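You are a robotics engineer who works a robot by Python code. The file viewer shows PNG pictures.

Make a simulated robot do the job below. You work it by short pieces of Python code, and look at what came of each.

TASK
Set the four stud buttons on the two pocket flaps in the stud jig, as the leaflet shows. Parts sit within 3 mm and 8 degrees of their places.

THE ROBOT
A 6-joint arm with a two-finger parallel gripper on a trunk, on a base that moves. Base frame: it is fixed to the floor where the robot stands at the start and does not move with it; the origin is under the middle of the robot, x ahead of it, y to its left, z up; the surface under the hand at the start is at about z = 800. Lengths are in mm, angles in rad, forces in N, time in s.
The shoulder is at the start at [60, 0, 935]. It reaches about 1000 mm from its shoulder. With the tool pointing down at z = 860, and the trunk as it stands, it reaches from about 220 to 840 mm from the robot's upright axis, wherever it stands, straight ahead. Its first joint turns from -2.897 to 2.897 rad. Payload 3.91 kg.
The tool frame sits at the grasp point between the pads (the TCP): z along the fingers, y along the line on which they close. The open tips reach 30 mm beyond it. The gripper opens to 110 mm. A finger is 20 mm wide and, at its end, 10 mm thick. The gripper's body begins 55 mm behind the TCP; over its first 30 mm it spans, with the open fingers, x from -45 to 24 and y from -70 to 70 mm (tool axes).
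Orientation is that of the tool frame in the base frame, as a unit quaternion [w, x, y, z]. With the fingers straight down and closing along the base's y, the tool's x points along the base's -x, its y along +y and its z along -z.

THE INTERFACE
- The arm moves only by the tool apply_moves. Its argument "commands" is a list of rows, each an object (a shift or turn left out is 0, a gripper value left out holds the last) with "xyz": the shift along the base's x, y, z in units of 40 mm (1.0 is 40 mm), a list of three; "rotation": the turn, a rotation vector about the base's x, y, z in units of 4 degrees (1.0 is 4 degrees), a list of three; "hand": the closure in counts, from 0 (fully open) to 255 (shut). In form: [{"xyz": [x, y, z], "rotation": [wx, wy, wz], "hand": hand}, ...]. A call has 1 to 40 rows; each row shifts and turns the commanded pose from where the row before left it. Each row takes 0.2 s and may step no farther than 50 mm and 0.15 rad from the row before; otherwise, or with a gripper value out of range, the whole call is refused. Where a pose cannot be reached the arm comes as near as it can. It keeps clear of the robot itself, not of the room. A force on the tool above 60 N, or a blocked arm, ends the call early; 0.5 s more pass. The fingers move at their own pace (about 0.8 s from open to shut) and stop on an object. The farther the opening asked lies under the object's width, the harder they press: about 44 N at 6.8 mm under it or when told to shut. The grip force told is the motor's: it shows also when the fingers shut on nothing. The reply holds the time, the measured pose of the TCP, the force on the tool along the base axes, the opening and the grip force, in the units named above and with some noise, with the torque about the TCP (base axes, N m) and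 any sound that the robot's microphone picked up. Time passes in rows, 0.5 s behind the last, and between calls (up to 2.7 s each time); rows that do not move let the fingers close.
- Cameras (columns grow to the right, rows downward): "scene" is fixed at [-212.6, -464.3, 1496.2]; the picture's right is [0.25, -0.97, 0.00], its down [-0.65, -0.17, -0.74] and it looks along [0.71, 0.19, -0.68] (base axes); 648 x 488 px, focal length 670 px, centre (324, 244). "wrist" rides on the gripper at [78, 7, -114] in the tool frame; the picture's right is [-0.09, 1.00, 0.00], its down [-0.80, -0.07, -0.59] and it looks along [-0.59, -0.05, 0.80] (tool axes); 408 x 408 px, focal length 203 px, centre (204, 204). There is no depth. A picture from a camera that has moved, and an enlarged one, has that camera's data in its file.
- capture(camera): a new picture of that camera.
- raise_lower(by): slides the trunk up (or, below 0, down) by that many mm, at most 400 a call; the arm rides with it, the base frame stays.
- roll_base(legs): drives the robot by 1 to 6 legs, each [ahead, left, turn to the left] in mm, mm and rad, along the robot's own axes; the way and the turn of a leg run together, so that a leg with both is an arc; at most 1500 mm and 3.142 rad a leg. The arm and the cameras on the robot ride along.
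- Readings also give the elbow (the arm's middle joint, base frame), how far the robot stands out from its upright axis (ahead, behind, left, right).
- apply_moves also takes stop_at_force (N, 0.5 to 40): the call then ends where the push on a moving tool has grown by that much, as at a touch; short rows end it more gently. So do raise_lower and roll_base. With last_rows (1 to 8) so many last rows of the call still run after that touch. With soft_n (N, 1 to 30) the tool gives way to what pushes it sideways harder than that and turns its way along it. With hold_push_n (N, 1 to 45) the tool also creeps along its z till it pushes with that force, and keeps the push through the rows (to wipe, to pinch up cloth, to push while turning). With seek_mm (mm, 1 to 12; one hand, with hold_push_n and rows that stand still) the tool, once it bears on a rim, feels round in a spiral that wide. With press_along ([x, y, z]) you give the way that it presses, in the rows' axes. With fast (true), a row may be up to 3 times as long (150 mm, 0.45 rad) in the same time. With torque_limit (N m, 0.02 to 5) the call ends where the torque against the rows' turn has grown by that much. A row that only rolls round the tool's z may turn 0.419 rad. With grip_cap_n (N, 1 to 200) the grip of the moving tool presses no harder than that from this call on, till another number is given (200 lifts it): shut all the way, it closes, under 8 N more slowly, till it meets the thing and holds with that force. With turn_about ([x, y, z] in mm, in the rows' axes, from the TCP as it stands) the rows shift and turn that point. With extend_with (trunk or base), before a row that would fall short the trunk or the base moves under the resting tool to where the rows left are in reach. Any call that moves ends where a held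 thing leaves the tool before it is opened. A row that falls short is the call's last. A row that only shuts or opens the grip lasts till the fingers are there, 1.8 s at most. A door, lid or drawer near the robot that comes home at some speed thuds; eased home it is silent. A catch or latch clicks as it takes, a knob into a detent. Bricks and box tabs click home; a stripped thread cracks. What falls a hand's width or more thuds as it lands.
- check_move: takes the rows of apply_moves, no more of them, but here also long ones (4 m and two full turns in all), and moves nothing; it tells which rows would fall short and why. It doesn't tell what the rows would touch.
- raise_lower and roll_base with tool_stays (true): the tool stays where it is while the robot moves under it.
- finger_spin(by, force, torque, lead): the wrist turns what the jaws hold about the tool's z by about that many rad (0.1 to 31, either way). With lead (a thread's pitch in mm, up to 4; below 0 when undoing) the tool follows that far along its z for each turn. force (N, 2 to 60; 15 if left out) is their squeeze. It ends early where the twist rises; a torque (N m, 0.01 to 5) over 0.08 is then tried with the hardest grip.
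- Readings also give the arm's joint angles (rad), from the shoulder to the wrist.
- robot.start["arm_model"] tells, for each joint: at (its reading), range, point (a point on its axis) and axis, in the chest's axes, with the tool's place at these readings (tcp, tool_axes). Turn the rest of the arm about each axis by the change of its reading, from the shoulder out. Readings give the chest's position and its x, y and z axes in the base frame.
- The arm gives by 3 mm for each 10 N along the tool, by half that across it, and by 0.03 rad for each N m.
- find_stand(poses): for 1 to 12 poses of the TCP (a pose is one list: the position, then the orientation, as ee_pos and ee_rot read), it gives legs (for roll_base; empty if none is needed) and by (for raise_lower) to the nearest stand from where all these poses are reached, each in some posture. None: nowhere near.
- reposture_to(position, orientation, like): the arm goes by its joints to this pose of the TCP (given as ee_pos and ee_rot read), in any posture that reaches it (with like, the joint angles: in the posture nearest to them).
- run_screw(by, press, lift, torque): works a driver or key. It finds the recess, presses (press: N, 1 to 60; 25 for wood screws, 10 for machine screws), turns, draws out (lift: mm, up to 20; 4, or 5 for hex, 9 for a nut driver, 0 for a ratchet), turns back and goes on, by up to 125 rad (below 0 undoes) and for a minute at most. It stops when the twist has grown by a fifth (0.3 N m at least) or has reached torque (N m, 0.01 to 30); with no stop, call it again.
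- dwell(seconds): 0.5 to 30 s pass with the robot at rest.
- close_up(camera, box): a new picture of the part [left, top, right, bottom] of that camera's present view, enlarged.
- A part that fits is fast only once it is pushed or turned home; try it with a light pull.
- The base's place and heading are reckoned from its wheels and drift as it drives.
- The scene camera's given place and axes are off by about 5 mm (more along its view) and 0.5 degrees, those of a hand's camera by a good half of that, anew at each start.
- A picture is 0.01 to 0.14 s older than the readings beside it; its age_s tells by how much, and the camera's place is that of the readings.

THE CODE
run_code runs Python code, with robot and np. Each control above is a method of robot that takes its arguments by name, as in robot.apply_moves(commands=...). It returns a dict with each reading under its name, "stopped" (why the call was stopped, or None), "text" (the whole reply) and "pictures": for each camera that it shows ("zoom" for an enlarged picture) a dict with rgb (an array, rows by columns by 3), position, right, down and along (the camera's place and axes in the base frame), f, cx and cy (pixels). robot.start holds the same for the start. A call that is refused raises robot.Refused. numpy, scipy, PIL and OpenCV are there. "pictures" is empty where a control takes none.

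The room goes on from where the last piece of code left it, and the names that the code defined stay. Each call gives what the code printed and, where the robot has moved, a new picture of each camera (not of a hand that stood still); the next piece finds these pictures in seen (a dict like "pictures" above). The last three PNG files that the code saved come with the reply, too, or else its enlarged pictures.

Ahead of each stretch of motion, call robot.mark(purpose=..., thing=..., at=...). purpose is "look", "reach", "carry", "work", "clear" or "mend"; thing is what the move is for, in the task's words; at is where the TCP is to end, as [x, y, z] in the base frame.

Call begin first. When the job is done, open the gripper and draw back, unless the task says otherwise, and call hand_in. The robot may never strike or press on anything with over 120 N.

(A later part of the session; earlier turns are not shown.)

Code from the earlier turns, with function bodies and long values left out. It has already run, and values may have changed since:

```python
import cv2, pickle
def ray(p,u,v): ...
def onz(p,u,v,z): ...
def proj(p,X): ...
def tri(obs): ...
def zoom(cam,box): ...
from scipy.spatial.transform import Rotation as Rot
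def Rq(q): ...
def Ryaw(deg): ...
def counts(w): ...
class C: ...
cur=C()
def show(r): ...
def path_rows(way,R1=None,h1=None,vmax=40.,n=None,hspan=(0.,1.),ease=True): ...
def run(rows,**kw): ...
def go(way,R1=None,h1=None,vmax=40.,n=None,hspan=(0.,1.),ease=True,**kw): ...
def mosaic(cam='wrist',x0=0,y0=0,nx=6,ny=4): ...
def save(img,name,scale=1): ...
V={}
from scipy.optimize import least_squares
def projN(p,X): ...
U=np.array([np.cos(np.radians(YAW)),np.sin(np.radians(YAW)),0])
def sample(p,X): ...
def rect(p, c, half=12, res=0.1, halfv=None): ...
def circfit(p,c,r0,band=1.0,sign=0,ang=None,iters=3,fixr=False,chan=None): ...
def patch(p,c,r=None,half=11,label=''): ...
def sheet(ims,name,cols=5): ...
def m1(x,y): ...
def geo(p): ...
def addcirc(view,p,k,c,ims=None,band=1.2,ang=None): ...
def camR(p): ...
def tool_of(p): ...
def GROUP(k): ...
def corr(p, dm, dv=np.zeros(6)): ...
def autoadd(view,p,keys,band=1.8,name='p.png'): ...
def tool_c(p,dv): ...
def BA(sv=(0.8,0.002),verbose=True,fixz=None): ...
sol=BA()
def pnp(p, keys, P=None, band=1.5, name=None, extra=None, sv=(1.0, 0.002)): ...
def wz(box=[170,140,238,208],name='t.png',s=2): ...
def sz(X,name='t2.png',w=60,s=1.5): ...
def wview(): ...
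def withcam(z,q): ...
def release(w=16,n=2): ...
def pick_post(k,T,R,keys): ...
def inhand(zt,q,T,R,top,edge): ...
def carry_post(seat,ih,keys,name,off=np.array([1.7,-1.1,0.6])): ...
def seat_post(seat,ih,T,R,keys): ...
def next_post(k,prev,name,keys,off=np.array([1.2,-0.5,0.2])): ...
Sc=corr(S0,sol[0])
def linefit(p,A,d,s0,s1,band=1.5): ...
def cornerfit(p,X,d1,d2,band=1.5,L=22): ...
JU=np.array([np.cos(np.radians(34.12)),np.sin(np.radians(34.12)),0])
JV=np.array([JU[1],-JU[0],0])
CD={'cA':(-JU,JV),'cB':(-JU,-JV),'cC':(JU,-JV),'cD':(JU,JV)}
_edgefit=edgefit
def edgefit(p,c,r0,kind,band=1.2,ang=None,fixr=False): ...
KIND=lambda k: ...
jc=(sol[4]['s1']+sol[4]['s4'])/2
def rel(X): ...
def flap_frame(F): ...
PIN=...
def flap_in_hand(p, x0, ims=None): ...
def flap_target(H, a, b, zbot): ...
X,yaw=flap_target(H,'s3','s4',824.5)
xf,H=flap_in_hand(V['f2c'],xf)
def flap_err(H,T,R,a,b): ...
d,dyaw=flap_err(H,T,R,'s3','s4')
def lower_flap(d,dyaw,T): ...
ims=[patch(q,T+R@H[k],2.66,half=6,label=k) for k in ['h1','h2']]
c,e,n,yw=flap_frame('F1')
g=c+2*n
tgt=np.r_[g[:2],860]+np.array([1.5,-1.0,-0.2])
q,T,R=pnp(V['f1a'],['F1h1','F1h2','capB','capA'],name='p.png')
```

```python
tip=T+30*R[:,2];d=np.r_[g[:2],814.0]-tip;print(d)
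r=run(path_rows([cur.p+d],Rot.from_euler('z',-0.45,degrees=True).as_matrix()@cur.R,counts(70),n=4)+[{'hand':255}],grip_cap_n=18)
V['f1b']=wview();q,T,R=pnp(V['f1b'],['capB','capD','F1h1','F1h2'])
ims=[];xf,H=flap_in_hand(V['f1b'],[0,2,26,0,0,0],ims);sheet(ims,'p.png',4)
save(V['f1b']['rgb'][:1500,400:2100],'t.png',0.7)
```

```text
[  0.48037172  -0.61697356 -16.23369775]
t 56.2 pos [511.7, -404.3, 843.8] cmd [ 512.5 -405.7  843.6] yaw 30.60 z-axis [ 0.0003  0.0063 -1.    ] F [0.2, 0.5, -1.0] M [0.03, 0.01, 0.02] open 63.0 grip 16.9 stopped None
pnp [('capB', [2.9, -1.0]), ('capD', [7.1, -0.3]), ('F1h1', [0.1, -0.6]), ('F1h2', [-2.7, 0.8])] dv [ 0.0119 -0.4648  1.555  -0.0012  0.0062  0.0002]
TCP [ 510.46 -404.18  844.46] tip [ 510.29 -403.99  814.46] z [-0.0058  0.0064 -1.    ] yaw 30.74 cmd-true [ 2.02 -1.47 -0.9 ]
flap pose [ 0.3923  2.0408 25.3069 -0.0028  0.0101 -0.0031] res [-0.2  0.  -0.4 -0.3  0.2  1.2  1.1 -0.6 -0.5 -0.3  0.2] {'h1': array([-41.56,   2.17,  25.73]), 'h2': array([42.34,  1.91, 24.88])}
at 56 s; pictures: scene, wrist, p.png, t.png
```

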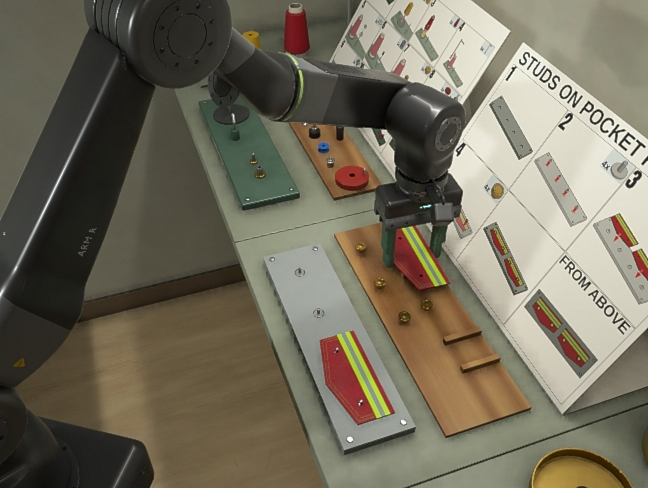

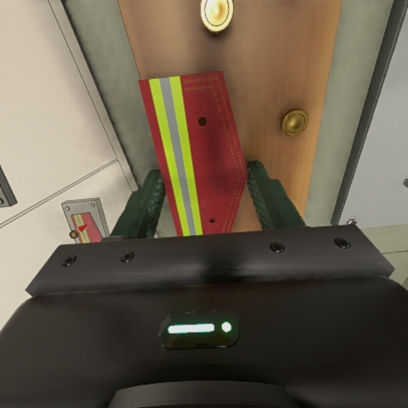

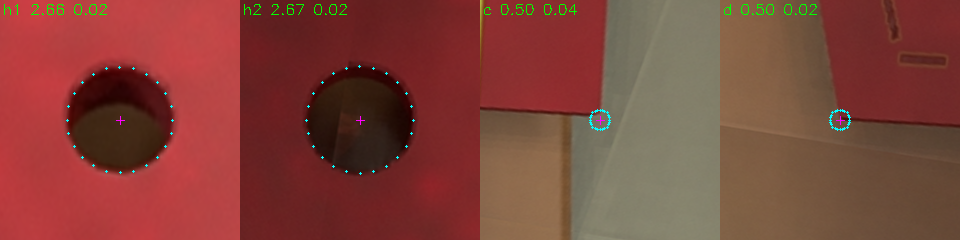

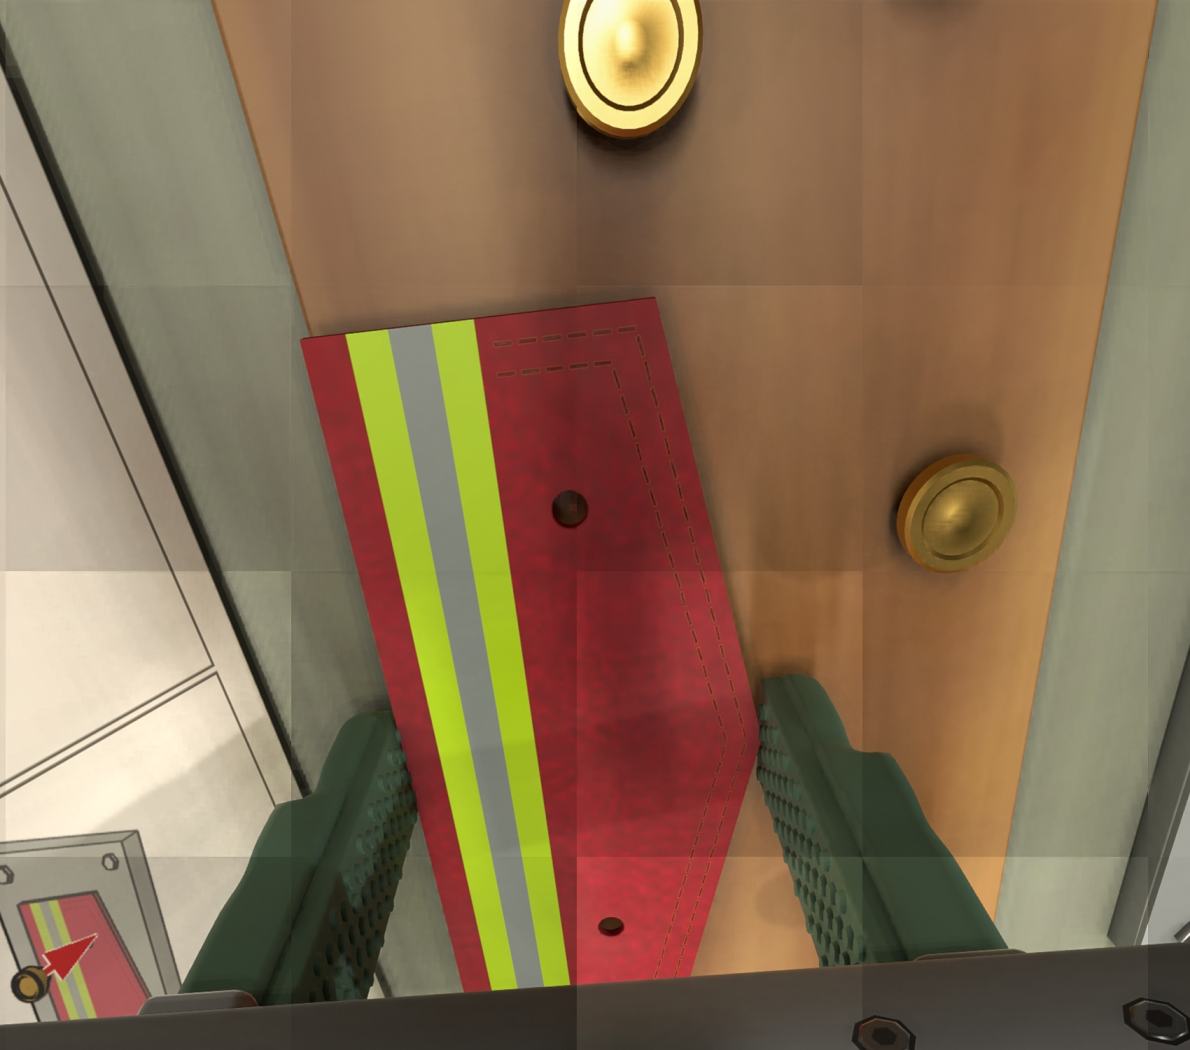

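```python
m=(PIN['s3']+PIN['s4'])/2;m[2]=813.8
dap=(-67.45*JU-16*JV)/np.hypot(67.45,16)
CD['Ga']=(JV,dap);CD['Gb']=(-JV,-JU)
ims=[]
for k,X in [('Ga',m+67.45*JU-14.6*JV),('Gb',m+67.45*JU+33.3*JV)]:
    u,v=projN(Sc,X);z=corr(zoom('scene',[u-54,v-40.5,u+54,v+40.5]),sol[0])
    Y,e=cornerfit(z,X,*CD[k],L=20 if k=='Ga' else 7);sol[4][k]=Y;print(k,((Y-m)@JU).round(2),((Y-m)@JV).round(2),e)
    ims.append(patch(z,Y,0.5,label=k))
sheet(ims,'p2.png',2)
X,yaw=flap_target(H,'s1','s2',824.5);print(X,yaw)
robot.mark(purpose='carry',thing='far pocket flap',at=[round(X[0],1),round(X[1],1),842.7])
tgt=X+np.array([1.7,-1.3,-0.3])
r=go([cur.p+[0,0,32],tgt+[0,0,20],tgt],Ryaw(yaw+0.1),vmax=32)
V['f1c']=wview();q,T,R=pnp(V['f1c'],['Ga','Gb','capB','capC','capA'],name='p.png')
xf,H=flap_in_hand(V['f1c'],xf)
d,dyaw=flap_err(H,T,R,'s1','s2')
save(V['f1c']['rgb'][:1500,0:2100],'t.png',0.65)
```

```text
Ga 67.87 -14.9 0.012097151863236844
Gb 67.97 33.29 0.00531174544700788
[ 409.77572246 -275.84320153  852.1069198 ] 33.83416971279613
t 58.5 pos [409.3, -275.7, 852.3] cmd [ 411.5 -277.1  851.8] yaw 33.71 z-axis [ 0.0023  0.0132 -0.9999] F [-0.7, 0.0, 0.4] M [-0.01, -0.01, 0.03] open 63.0 grip 17.3 stopped None
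pnp [('Ga', [1.4, -0.3]), ('Gb', [-6.0, 1.8]), ('capB', [0.2, -8.1]), ('capC', [0.9, -1.9])] dv [ 1.0298  1.3528  3.9903  0.0034  0.0031 -0.0032]
TCP [ 409.24 -275.17  856.19] tip [ 409.18 -274.74  826.2 ] z [-0.0021  0.0144 -0.9999] yaw 33.43 cmd-true [ 2.23 -1.97 -4.39]
flap pose [ 0.3536  2.0373 25.5213  0.0039  0.0064 -0.0033] res [ 0.1 -0.  -0.3  0.2  0.3 -0.3  0.1 -0.1  0.1  0.4  0.1] {'h1': array([-41.6 ,   2.18,  25.79]), 'h2': array([42.3 ,  1.9 , 25.25])}
h1 top z 830.69 pin - hole: u -0.14 v 0.91
h2 top z 830.71 pin - hole: u -0.16 v 1.47
shift [ 0.54 -1.07  0.  ] dyaw deg 0.38
at 59 s; pictures: scene, wrist, p2.png, p.png, t.png
```

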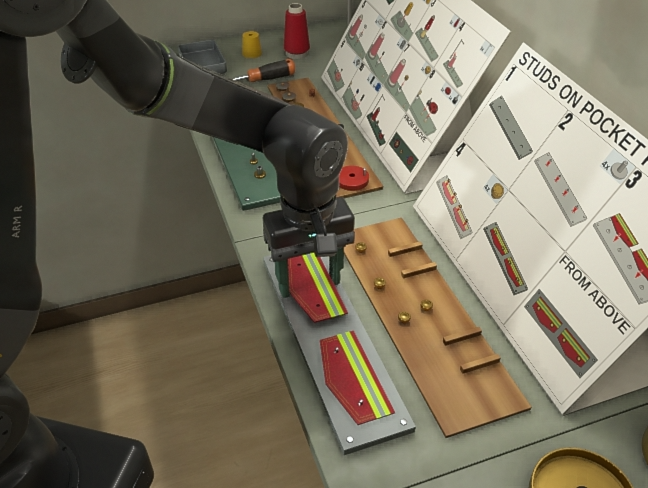

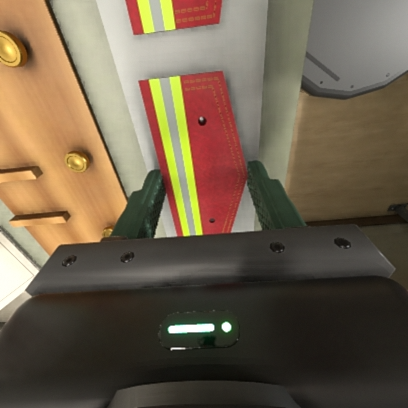

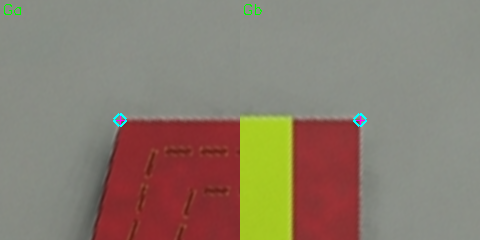

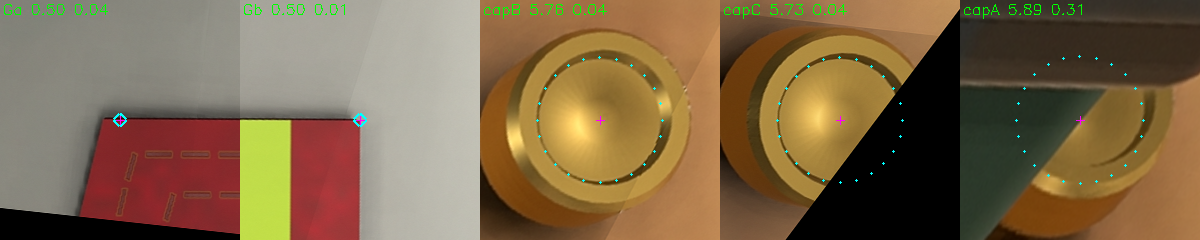

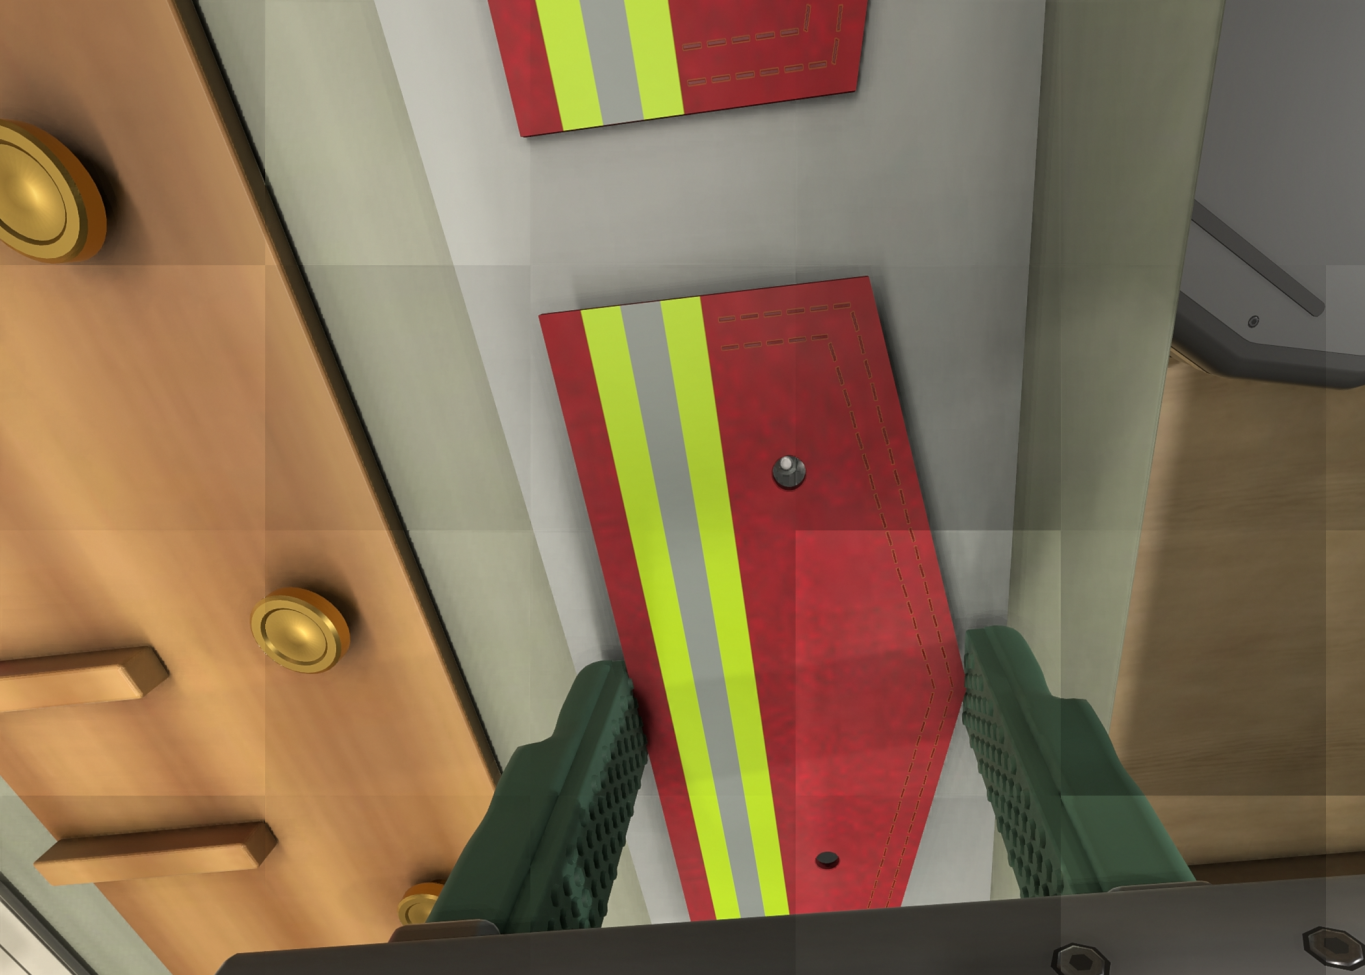

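```python
def edgefit(p,c,r0,kind,band=1.2,ang=None,fixr=False):
    if isinstance(kind,tuple):
        X,e=cornerfit(p,np.array(c,float),*kind,band=band,L=7.5);return X,r0,e
    return _edgefit(p,c,r0,kind,band,ang,fixr)
def pnp(p,keys,P=None,band=1.5,name=None,lines=(),sv=(1.0,0.002)):
    P=sol[4] if P is None else P
    dv=np.zeros(6)
    for it in range(2):
        q=corr(p,sol[1],dv);ob=[];ims=[];lo=[]
        for k in keys:
            kind,r0=KIND(k)
            if kind=='seat': r0=8.1
            if kind=='ring': r0=5.9
            if kind=='post': r0=6.8
            c,r,e=edgefit(q,P[k],r0,kind,band if it==0 else 0.8)
            ims.append(patch(q,c,r,label='%s %.2f %.2f'%(k,r,e)))
            if e<0.09 and abs(r-r0)<0.45: ob.append((k,projN(q,c)))
        for side,u in lines:   # a point on a long top edge of the jig, u in the base's jig coordinate
            vv=48.97 if side=='B' else -40.99
            A=jc+(u-jc@U)*JU+vv*JV
            a,dd,e=linefit(q,A,JU,-5,5,band if it==0 else 0.8)
            ims.append(patch(q,a,0.5,label='%s%d %.2f'%(side,u,e)))
            if e<0.06: lo.append((vv,projN(q,a)))
        def f(x):
            q=corr(p,sol[1],x)
            o=[(projN(q,P[k])-uv)/(1.5 if k.startswith('cap') else 0.5) for k,uv in ob]
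            o.append(np.array([((onz(q,*uv,jc[2])-jc)@JV-vv)/0.06 for vv,uv in lo]))
            return np.r_[np.concatenate(o),x/np.r_[[sv[0]]*3,[sv[1]]*3]]
        s=least_squares(f,dv,x_scale='jac',loss='soft_l1',f_scale=2.);dv=s.x
    q=corr(p,sol[1],dv);T,R=tool_c(p,dv)
    print('pnp',[(k,(projN(q,P[k])-uv).round(1).tolist()) for k,uv in ob],[round(float((onz(q,*uv,jc[2])-jc)@JV-vv),2) for vv,uv in lo],'dv',dv.round(4))
    tip=T+30*R[:,2]
    print('TCP',T.round(2),'tip',tip.round(2),'z',R[:,2].round(4),'yaw %.2f'%np.degrees(np.arctan2(-R[1,0],-R[0,0])),'cmd-true',(cur.p-T).round(2))
    if name: sheet(ims,name,min(6,len(ims)))
    return q,T,R
q,T,R=pnp(V['f1c'],['Ga','Gb','capB'],lines=[('A',95),('A',150),('B',95),('B',150)],name='p.png')
d,dyaw=flap_err(H,T,R,'s1','s2')
sheet([patch(q,PIN['s2']+[0,0,8.5],[1,2],half=5,label='pin s2')],'p2.png',1)
```

```text
pnp [('Ga', [0.3, 1.5]), ('Gb', [-0.8, -1.0]), ('capB', [-0.4, 0.1])] [-0.07, 0.06, -0.03, 0.13] dv [ 0.9072  0.7519  1.0775 -0.0006 -0.     -0.0012]
TCP [ 409.4  -276.08  853.35] tip [ 409.44 -275.77  823.35] z [ 0.0011  0.0104 -0.9999] yaw 33.55 cmd-true [ 2.07 -1.06 -1.54]
h1 top z 827.85 pin - hole: u 0.23 v 0.02
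h2 top z 827.83 pin - hole: u 0.21 v 0.41
shift [ 0.3  -0.05  0.  ] dyaw deg 0.26
at 59 s; pictures: p.png, p2.png
```

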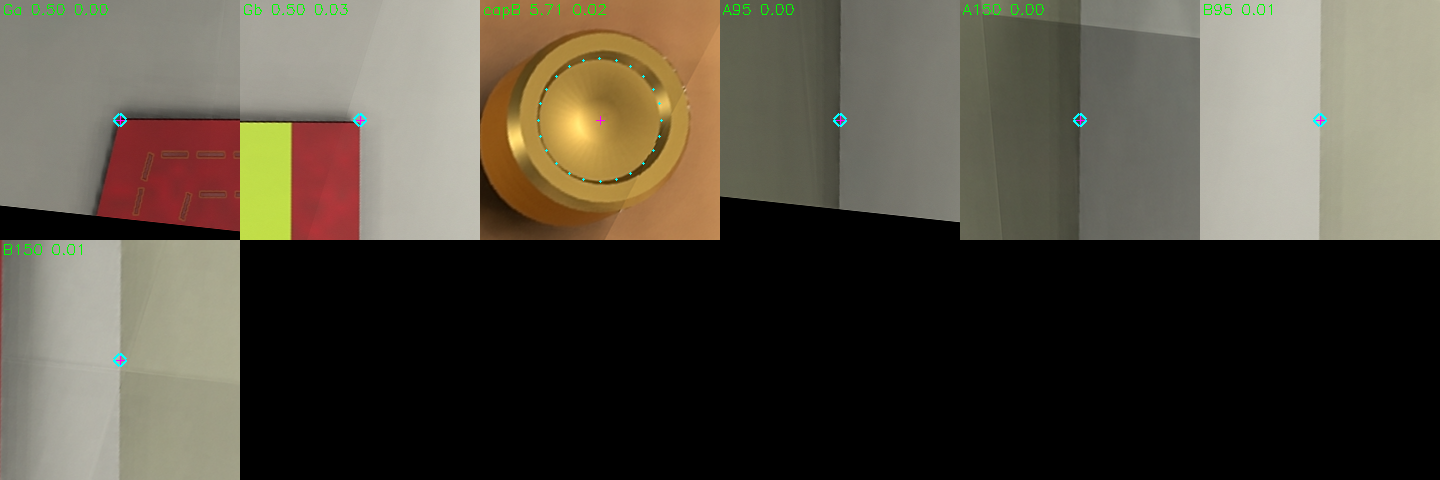

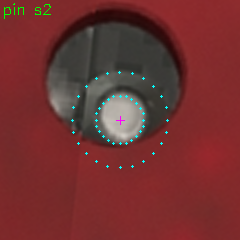

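```python
r=lower_flap(d,dyaw,T-[0,0,0.4])
V['f1d']=wview();q,T,R=pnp(V['f1d'],['Ga','Gb','capB'],lines=[('A',95),('A',150),('B',95),('B',150)])
save(V['f1d']['rgb'][:1500,400:2100],'t.png',0.7)
ims=[patch(q,T+R@H[k],2.66,half=6,label=k) for k in ['h1','h2']];sheet(ims,'p.png',2)
```

```text
t 60.0 pos [410.5, -276.4, 842.8] cmd [ 411.8 -277.2  841.6] yaw 34.08 z-axis [ 0.0013  0.0025 -1.    ] F [0.6, -0.6, -0.1] M [-0.03, 0.02, -0.02] open 63.0 grip 16.5 stopped None
pnp [('Ga', [0.2, 2.1]), ('Gb', [-0.9, -1.4]), ('capB', [-0.5, 0.5])] [-0.06, 0.07, -0.0, 0.12] dv [ 0.1214  0.6746  0.6774 -0.0005 -0.     -0.0029]
TCP [ 409.81 -275.99  843.06] tip [ 409.85 -275.92  813.06] z [ 0.0013  0.0023 -1.    ] yaw 34.05 cmd-true [ 1.96 -1.21 -1.5 ]
at 60 s; pictures: scene, wrist, t.png, p.png
```

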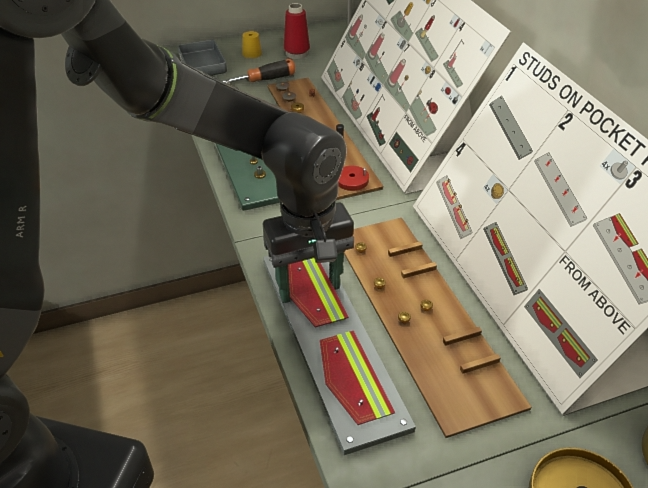

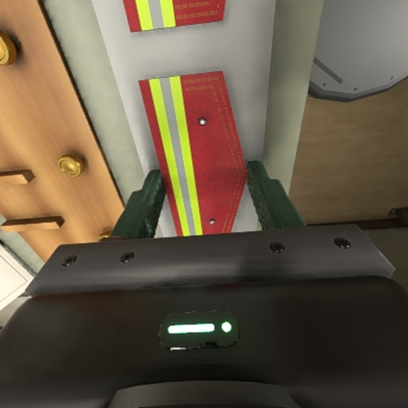

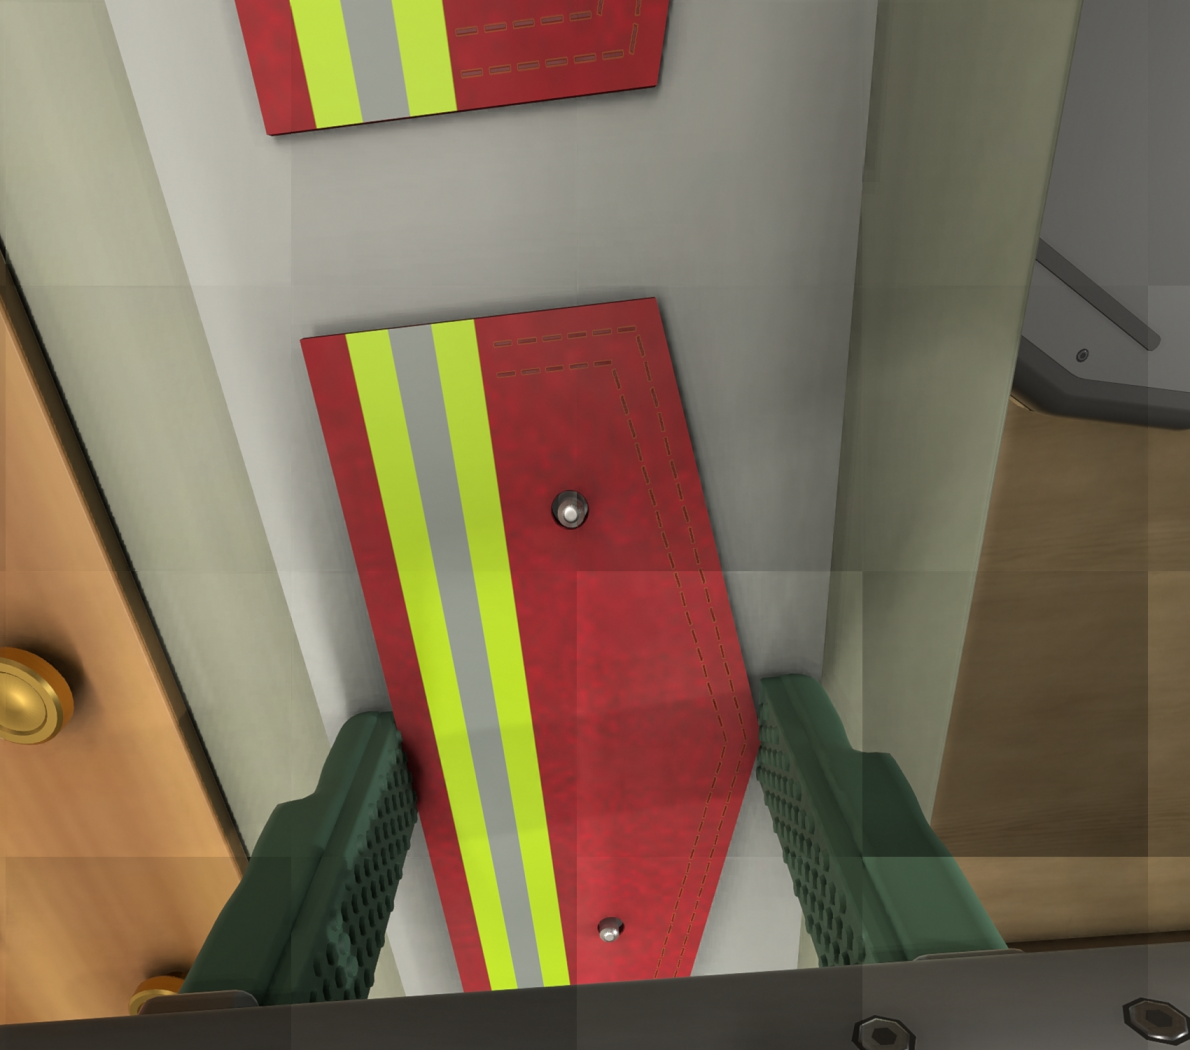

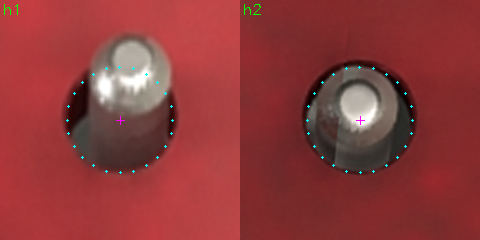

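```python
robot.mark(purpose='clear',thing='far pocket flap',at=[409.8,-276,843])
run([{'hand':counts(76)},{}])
robot.mark(purpose='reach',thing='first stud cap',at=np.r_[sol[4]['capA'][:2],839.3].round(1).tolist())
tgt=np.r_[sol[4]['capA'][:2],854]+np.array([1.8,-1.2,-0.8])
r=go([cur.p+[0,0,42],tgt+[0,0,25],tgt],Ryaw(34.3),counts(28),vmax=36,hspan=(0.3,0.8))
V['cA0']=wview();q,T,R=pnp(V['cA0'],['capA','capB','cB'],lines=[('B',180),('B',230)],name='p.png')
zt=wz()
zt2=sz((PIN['s1']+PIN['s2'])/2,w=130)
```

```text
t 61.0 pos [410.0, -275.3, 842.6] cmd [ 411.8 -277.2  841.6] yaw 34.08 z-axis [ 0.0013  0.0025 -1.    ] F [0.2, 1.7, 1.5] M [-0.05, -0.02, 0.02] open 76.1 grip 0.0 stopped None
   > mean force: [0.37, 0.44, 1.28]
t 63.2 pos [517.6, -327.0, 852.9] cmd [ 518.  -327.3  853.2] yaw 34.08 z-axis [-0.0043  0.0071 -1.    ] F [0.1, -1.0, 0.1] M [-0.02, 0.04, 0.0] open 44.6 grip 0.1 stopped None
pnp [('capA', [0.9, 1.2]), ('capB', [0.4, -0.9]), ('cB', [-0.1, -0.0])] [-0.0, -0.01] dv [-0.9015 -0.9815  0.1515 -0.0009  0.0002 -0.0008]
TCP [ 515.64 -326.13  853.06] tip [ 515.44 -325.86  823.07] z [-0.0064  0.009  -0.9999] yaw 34.18 cmd-true [ 2.35 -1.18  0.14]
at 64 s; pictures: scene, wrist, p.png, t.png, t2.png
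```

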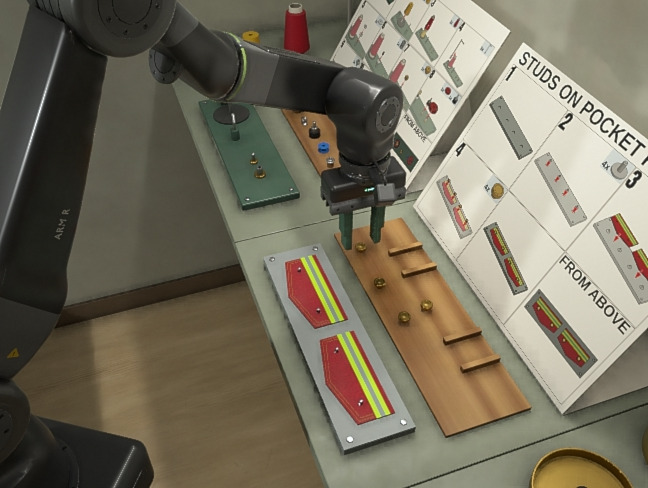

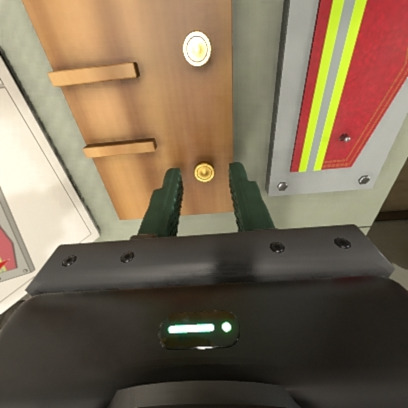

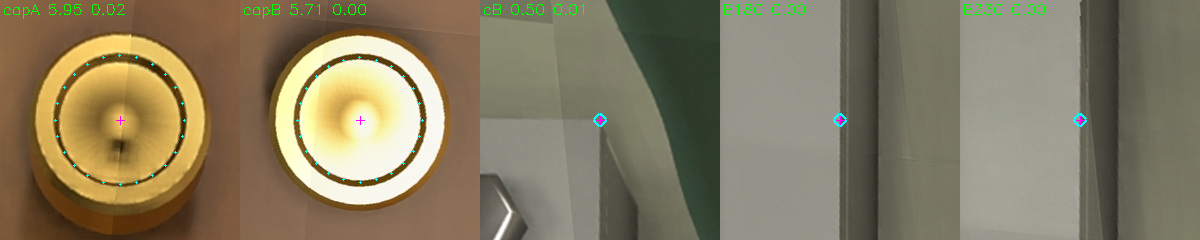

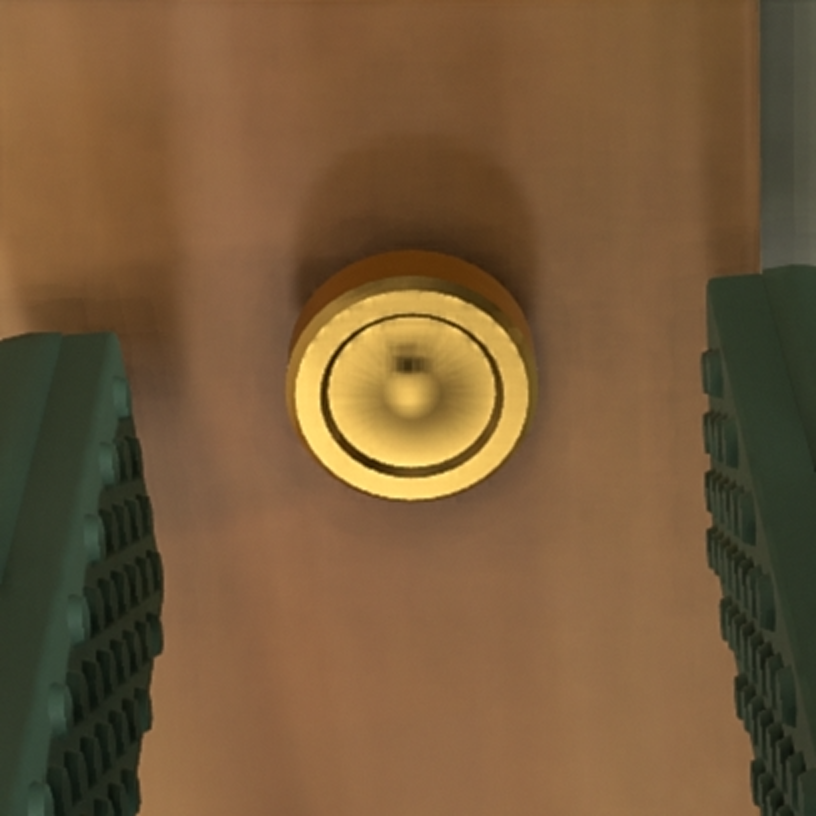

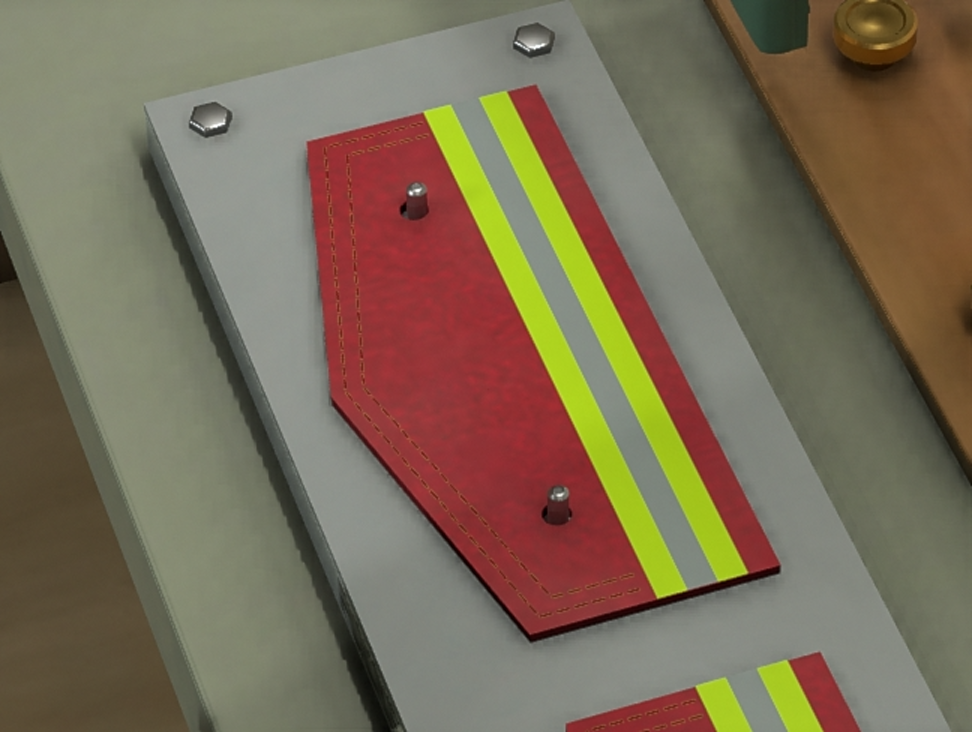

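```python
def szoom(X,w=108):
    u,v=projN(Sc,X);return corr(zoom('scene',[u-w/2,v-w*3/8,u+w/2,v+w*3/8]),sol[0])
ims=[]
for k in ['s1','s2','s3','s4']:
    z=szoom(PIN[k]);ims.append(patch(z,PIN[k]+[0,0,8.5],[1.0,2.0],half=5,label=k+' top'))
dan=(67.45*JU-16*JV)/np.hypot(67.45,16)
m1_=(PIN['s1']+PIN['s2'])/2;m1_[2]=813.8
for F,mm in [('G',m),('H',m1_)]:
    for k,a,b,dd in [('a',67.45,-14.3,(JV,dap)),('b',67.45,33.6,(-JV,-JU)),('c',-67.45,33.6,(-JV,JU)),('d',-67.45,-14.3,(JV,dan))]:
        CD[F+k]=dd;X=mm+a*JU+b*JV;z=szoom(X)
        Y,e=cornerfit(z,X,*dd,L=7.5,band=1.0);sol[4][F+k]=Y;print(F+k,((Y-mm)@JU).round(2),((Y-mm)@JV).round(2),round(e,3))
        ims.append(patch(z,Y,0.3,half=5,label=F+k))
sheet(ims,'p.png',4)
qs={}
qs['cA0']=q
qs['f1a']=pnp(V['f1a'],['F1h1','F1h2','cB'],lines=[('B',150),('B',200)])[0]
qs['f1c']=pnp(V['f1c'],['Ga','Gb'],lines=[('A',95),('A',150),('B',95),('B',150)])[0]
qs['w5']=pnp(V['w5'],['s2','F1h1','cA','cB'],lines=[('A',150),('B',150)])[0]
qs['s']=szoom(sol[4]['capB'])
ims=[patch(qq,sol[4]['capB']*[1,1,0]+[0,0,816.7],[6.2,7.75,8.45],label=k) for k,qq in qs.items()]
ims=[cv2.resize(i,None,fx=1.3,fy=1.3) for i in ims]
sheet(ims,'p2.png',5)
```

```text
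Ga 67.86 -14.89 0.035
Gb 67.99 33.32 0.006
Gc -66.98 33.6 0.021
Gd -67.08 -14.34 0.005
Ha 67.88 -13.97 0.034
Hb 68.02 33.6 0.005
Hc -67.0 33.83 0.019
Hd -67.01 -15.08 0.009
pnp [('F1h1', [-0.1, 0.0]), ('F1h2', [0.1, 0.1]), ('cB', [-0.1, -0.2])] [0.02, -0.01] dv [ 0.6705  0.4271 -0.5303 -0.0014  0.0007 -0.0009]
TCP [ 510.26 -403.57  860.01] tip [ 510.11 -403.39  830.01] z [-0.0052  0.0058 -1.    ] yaw 31.63 cmd-true [ 7.72 76.26 -6.81]
pnp [('Ga', [0.3, 1.4]), ('Gb', [-1.2, -0.9])] [-0.06, 0.06, -0.02, 0.12] dv [ 0.9636  0.7077  1.0641 -0.0004  0.0003 -0.0009]
TCP [ 409.41 -276.08  853.32] tip [ 409.43 -275.76  823.32] z [ 0.0007  0.0107 -0.9999] yaw 33.57 cmd-true [108.58 -51.23  -0.12]
pnp [('s2', [0.2, -0.1]), ('F1h1', [0.1, 0.3]), ('cA', [-0.2, 0.1]), ('cB', [-0.2, -0.3])] [0.01, -0.01] dv [-0.1211  1.2042  0.3896 -0.0008  0.0007 -0.0005]
TCP [ 441.82 -251.08  848.77] tip [ 441.72 -251.16  818.77] z [-0.0033 -0.0026 -1.    ] yaw 34.25 cmd-true [ 76.17 -76.23   4.43]
at 64 s; pictures: p.png, p2.png
```

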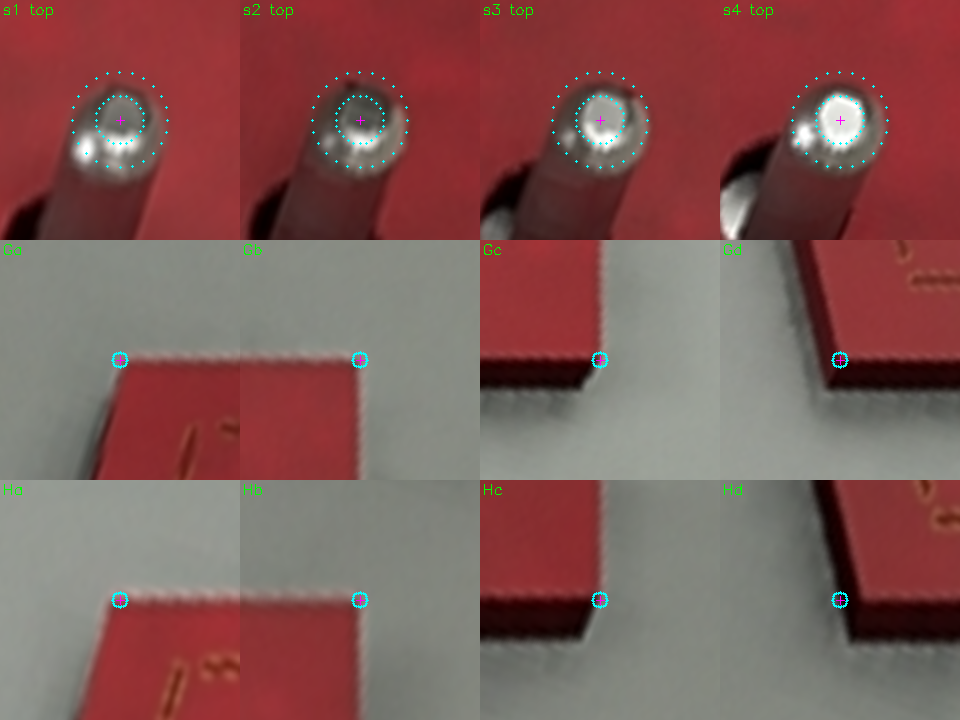

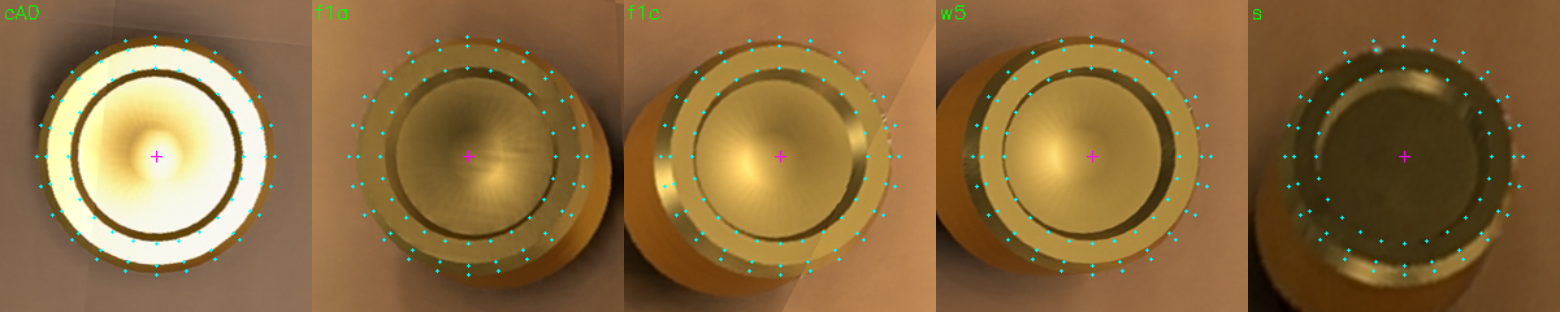

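```python
for k in ['Hb','Ha']:
    X=sol[4][k] if k=='Hb' else m1_+67.9*JU-14.35*JV
    Y,e=cornerfit(q,X,*CD[k],L=7.5,band=0.8);print(k,((Y-m1_)@JU).round(2),((Y-m1_)@JV).round(2),e)
    ims=[patch(q,Y,0.3,half=5)]
    print(tri([(q,*projN(q,Y)),(Sc,*projN(Sc,X))]))
sol[4]['Ha']=m1_+67.88*JU-14.35*JV;sol[4]['Hd']=m1_-67.0*JU-14.15*JV
def capfit(q,X,ims=None,ang=None):
    # outer edge of the cap's flat top ring
    c,r,e=circfit(q,X,7.7,band=0.45,sign=-1,ang=ang,iters=3)
    if ims is not None: ims.append(patch(q,c,[r],label='%.2f %.2f'%(r,e)))
    return c,r,e
cA,rr,e=capfit(q,sol[4]['capA']*[1,1,0]+[0,0,816.6],ims);print('capA',cA.round(2),rr,e,sol[4]['capA'].round(2))
sheet(ims,'p.png',2)
```

```text
Hb 67.91 34.24 0.010920021655395726
(array([ 483.96644729, -263.99085256,  813.15762009]), [0.17, 0.17])
Ha 68.08 -15.03 0.004721836969543702
(array([ 456.1513537 , -224.43179156,  814.30809887]), [0.17, 0.17])
capA [ 515.99 -326.37  816.6 ] 7.773496913214474 0.01893457112899588 [ 516.18 -326.11  816.31]
at 64 s; pictures: p.png
```

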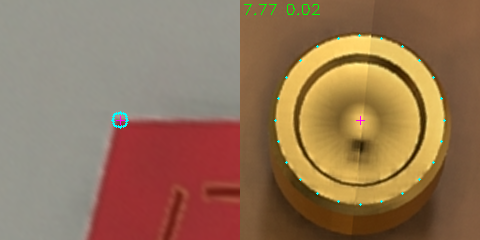

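```python
def pick_cap(c,T,R):
    tip=T+30*R[:,2];d=np.r_[c[:2],809.5]-tip;print(d.round(2))
    rows=path_rows([cur.p+d],None,counts(26),n=4,hspan=(0,0.5))+[{'hand':255}]
    return run(rows,grip_cap_n=200)
r=pick_cap(cA,T,R)
V['cA1']=wview();q,T,R=pnp(V['cA1'],['capB','cB'],lines=[('B',180),('B',230)])
ims=[];cc,rr,e=capfit(q,cA,ims,ang=list(range(-50,51,3))+list(range(130,231,3)));sheet(ims,'p.png',1)
print('cap top in tool',(R.T@(cc-T)).round(2),rr)
zt=wz();zt2=sz(cA)
```

```text
[  0.54  -0.5  -13.57]
t 65.6 pos [516.6, -327.7, 840.6] cmd [ 518.5 -327.8  839.6] yaw 34.19 z-axis [-0.001   0.0101 -0.9999] F [-0.4, -0.8, -0.4] M [0.03, 0.02, 0.01] open 16.0 grip 44.7 stopped None
pnp [('capB', [1.9, -1.0]), ('cB', [0.1, 0.2])] [-0.05, 0.0] dv [-0.2008 -0.2875  0.4607  0.0009 -0.0016 -0.0005]
TCP [ 516.52 -327.66  841.1 ] tip [ 516.53 -327.34  811.1 ] z [ 0.0003  0.0109 -0.9999] yaw 34.14 cmd-true [ 2.01 -0.15 -1.47]
cap top in tool [ 0.34  0.93 24.51] 7.7581161786580735
at 66 s; pictures: scene, wrist, p.png, t.png, t2.png
```

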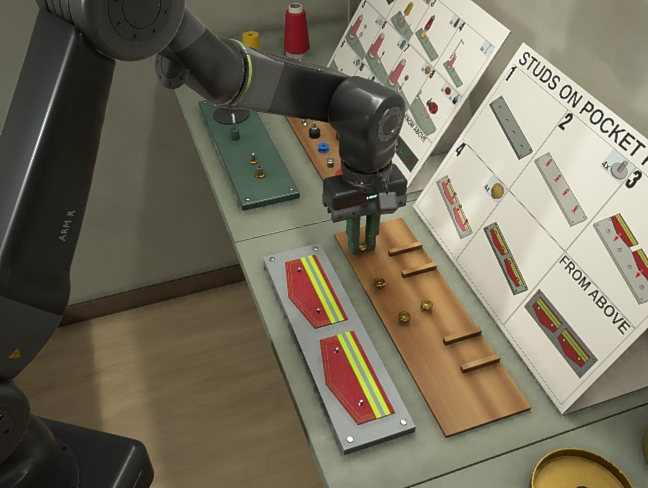

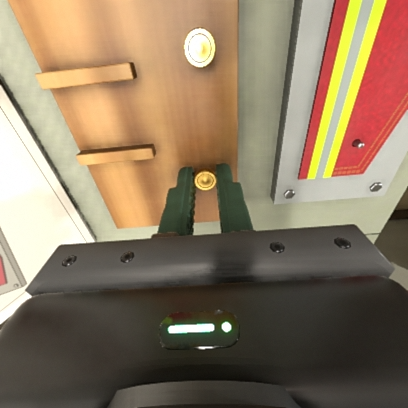

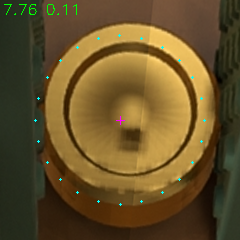

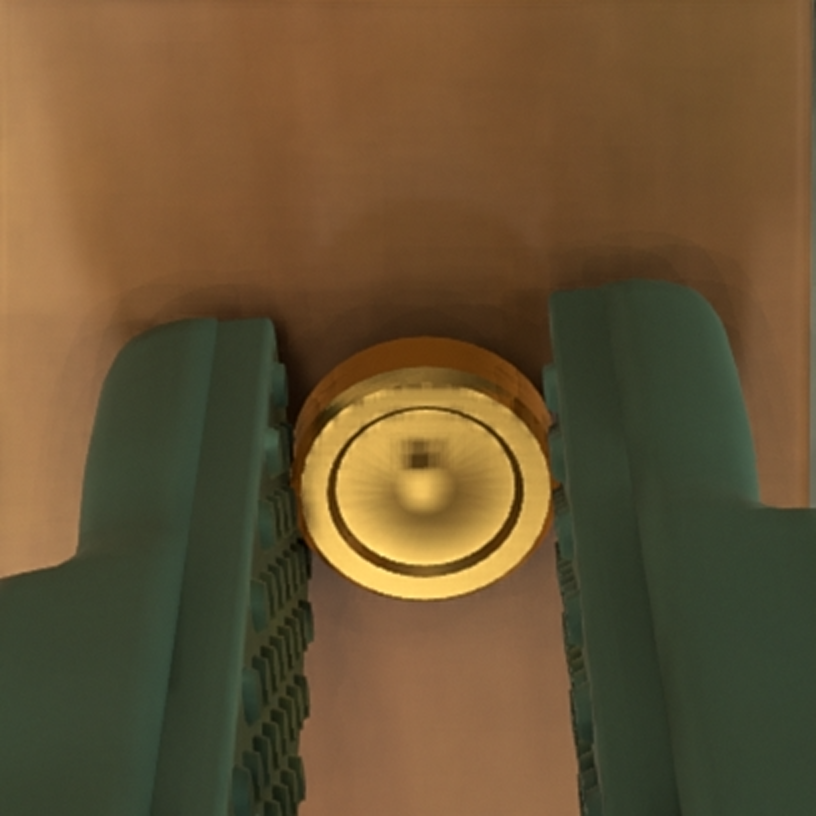

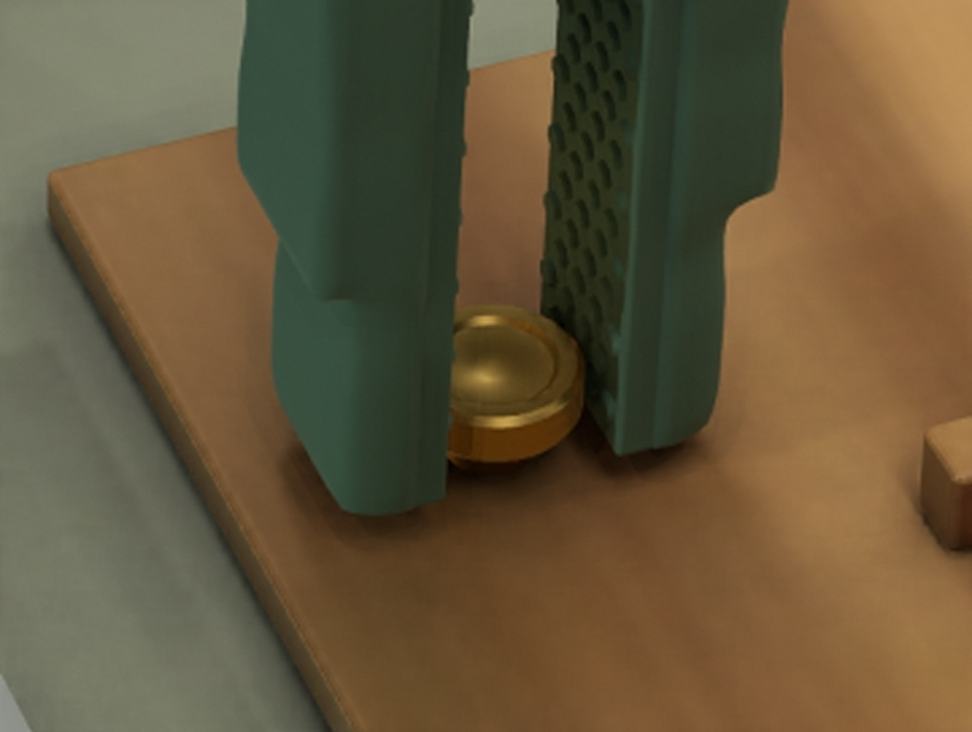

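```python
def capfit(q,X,ims=None):
    c,r,e=_edgefit(q,X,5.9,'ring',1.8)
    c,r,e=circfit(q,c,6.1,band=0.5,sign=1,iters=3)
    if ims is not None: ims.append(patch(q,c,[r,7.72],label='%.2f %.2f'%(r,e)))
    return c,r,e
ims=[]
c0,r0_,e=capfit(qs['cA0'],cA,ims);print(c0.round(2),r0_)
cc,rr,e=capfit(q,T+R@np.array([0,0,24.5])*1,ims)
cc=onz(q,*projN(q,cc),816.6);ct=R.T@(cc-T);print('cap top in tool',ct.round(2),rr,cc.round(2))
zs_=szoom(cc);ims.append(patch(zs_,cc,[6.1,7.72],label='scene'))
sheet([cv2.resize(i,None,fx=1.8,fy=1.8) for i in ims],'p.png',3)
```

```text
[ 515.97 -326.37  816.6 ] 6.109555487701563
cap top in tool [-0.66 -0.03 24.51] 6.1644610747759545 [ 517.09 -327.05  816.6 ]
at 66 s; pictures: p.png
```

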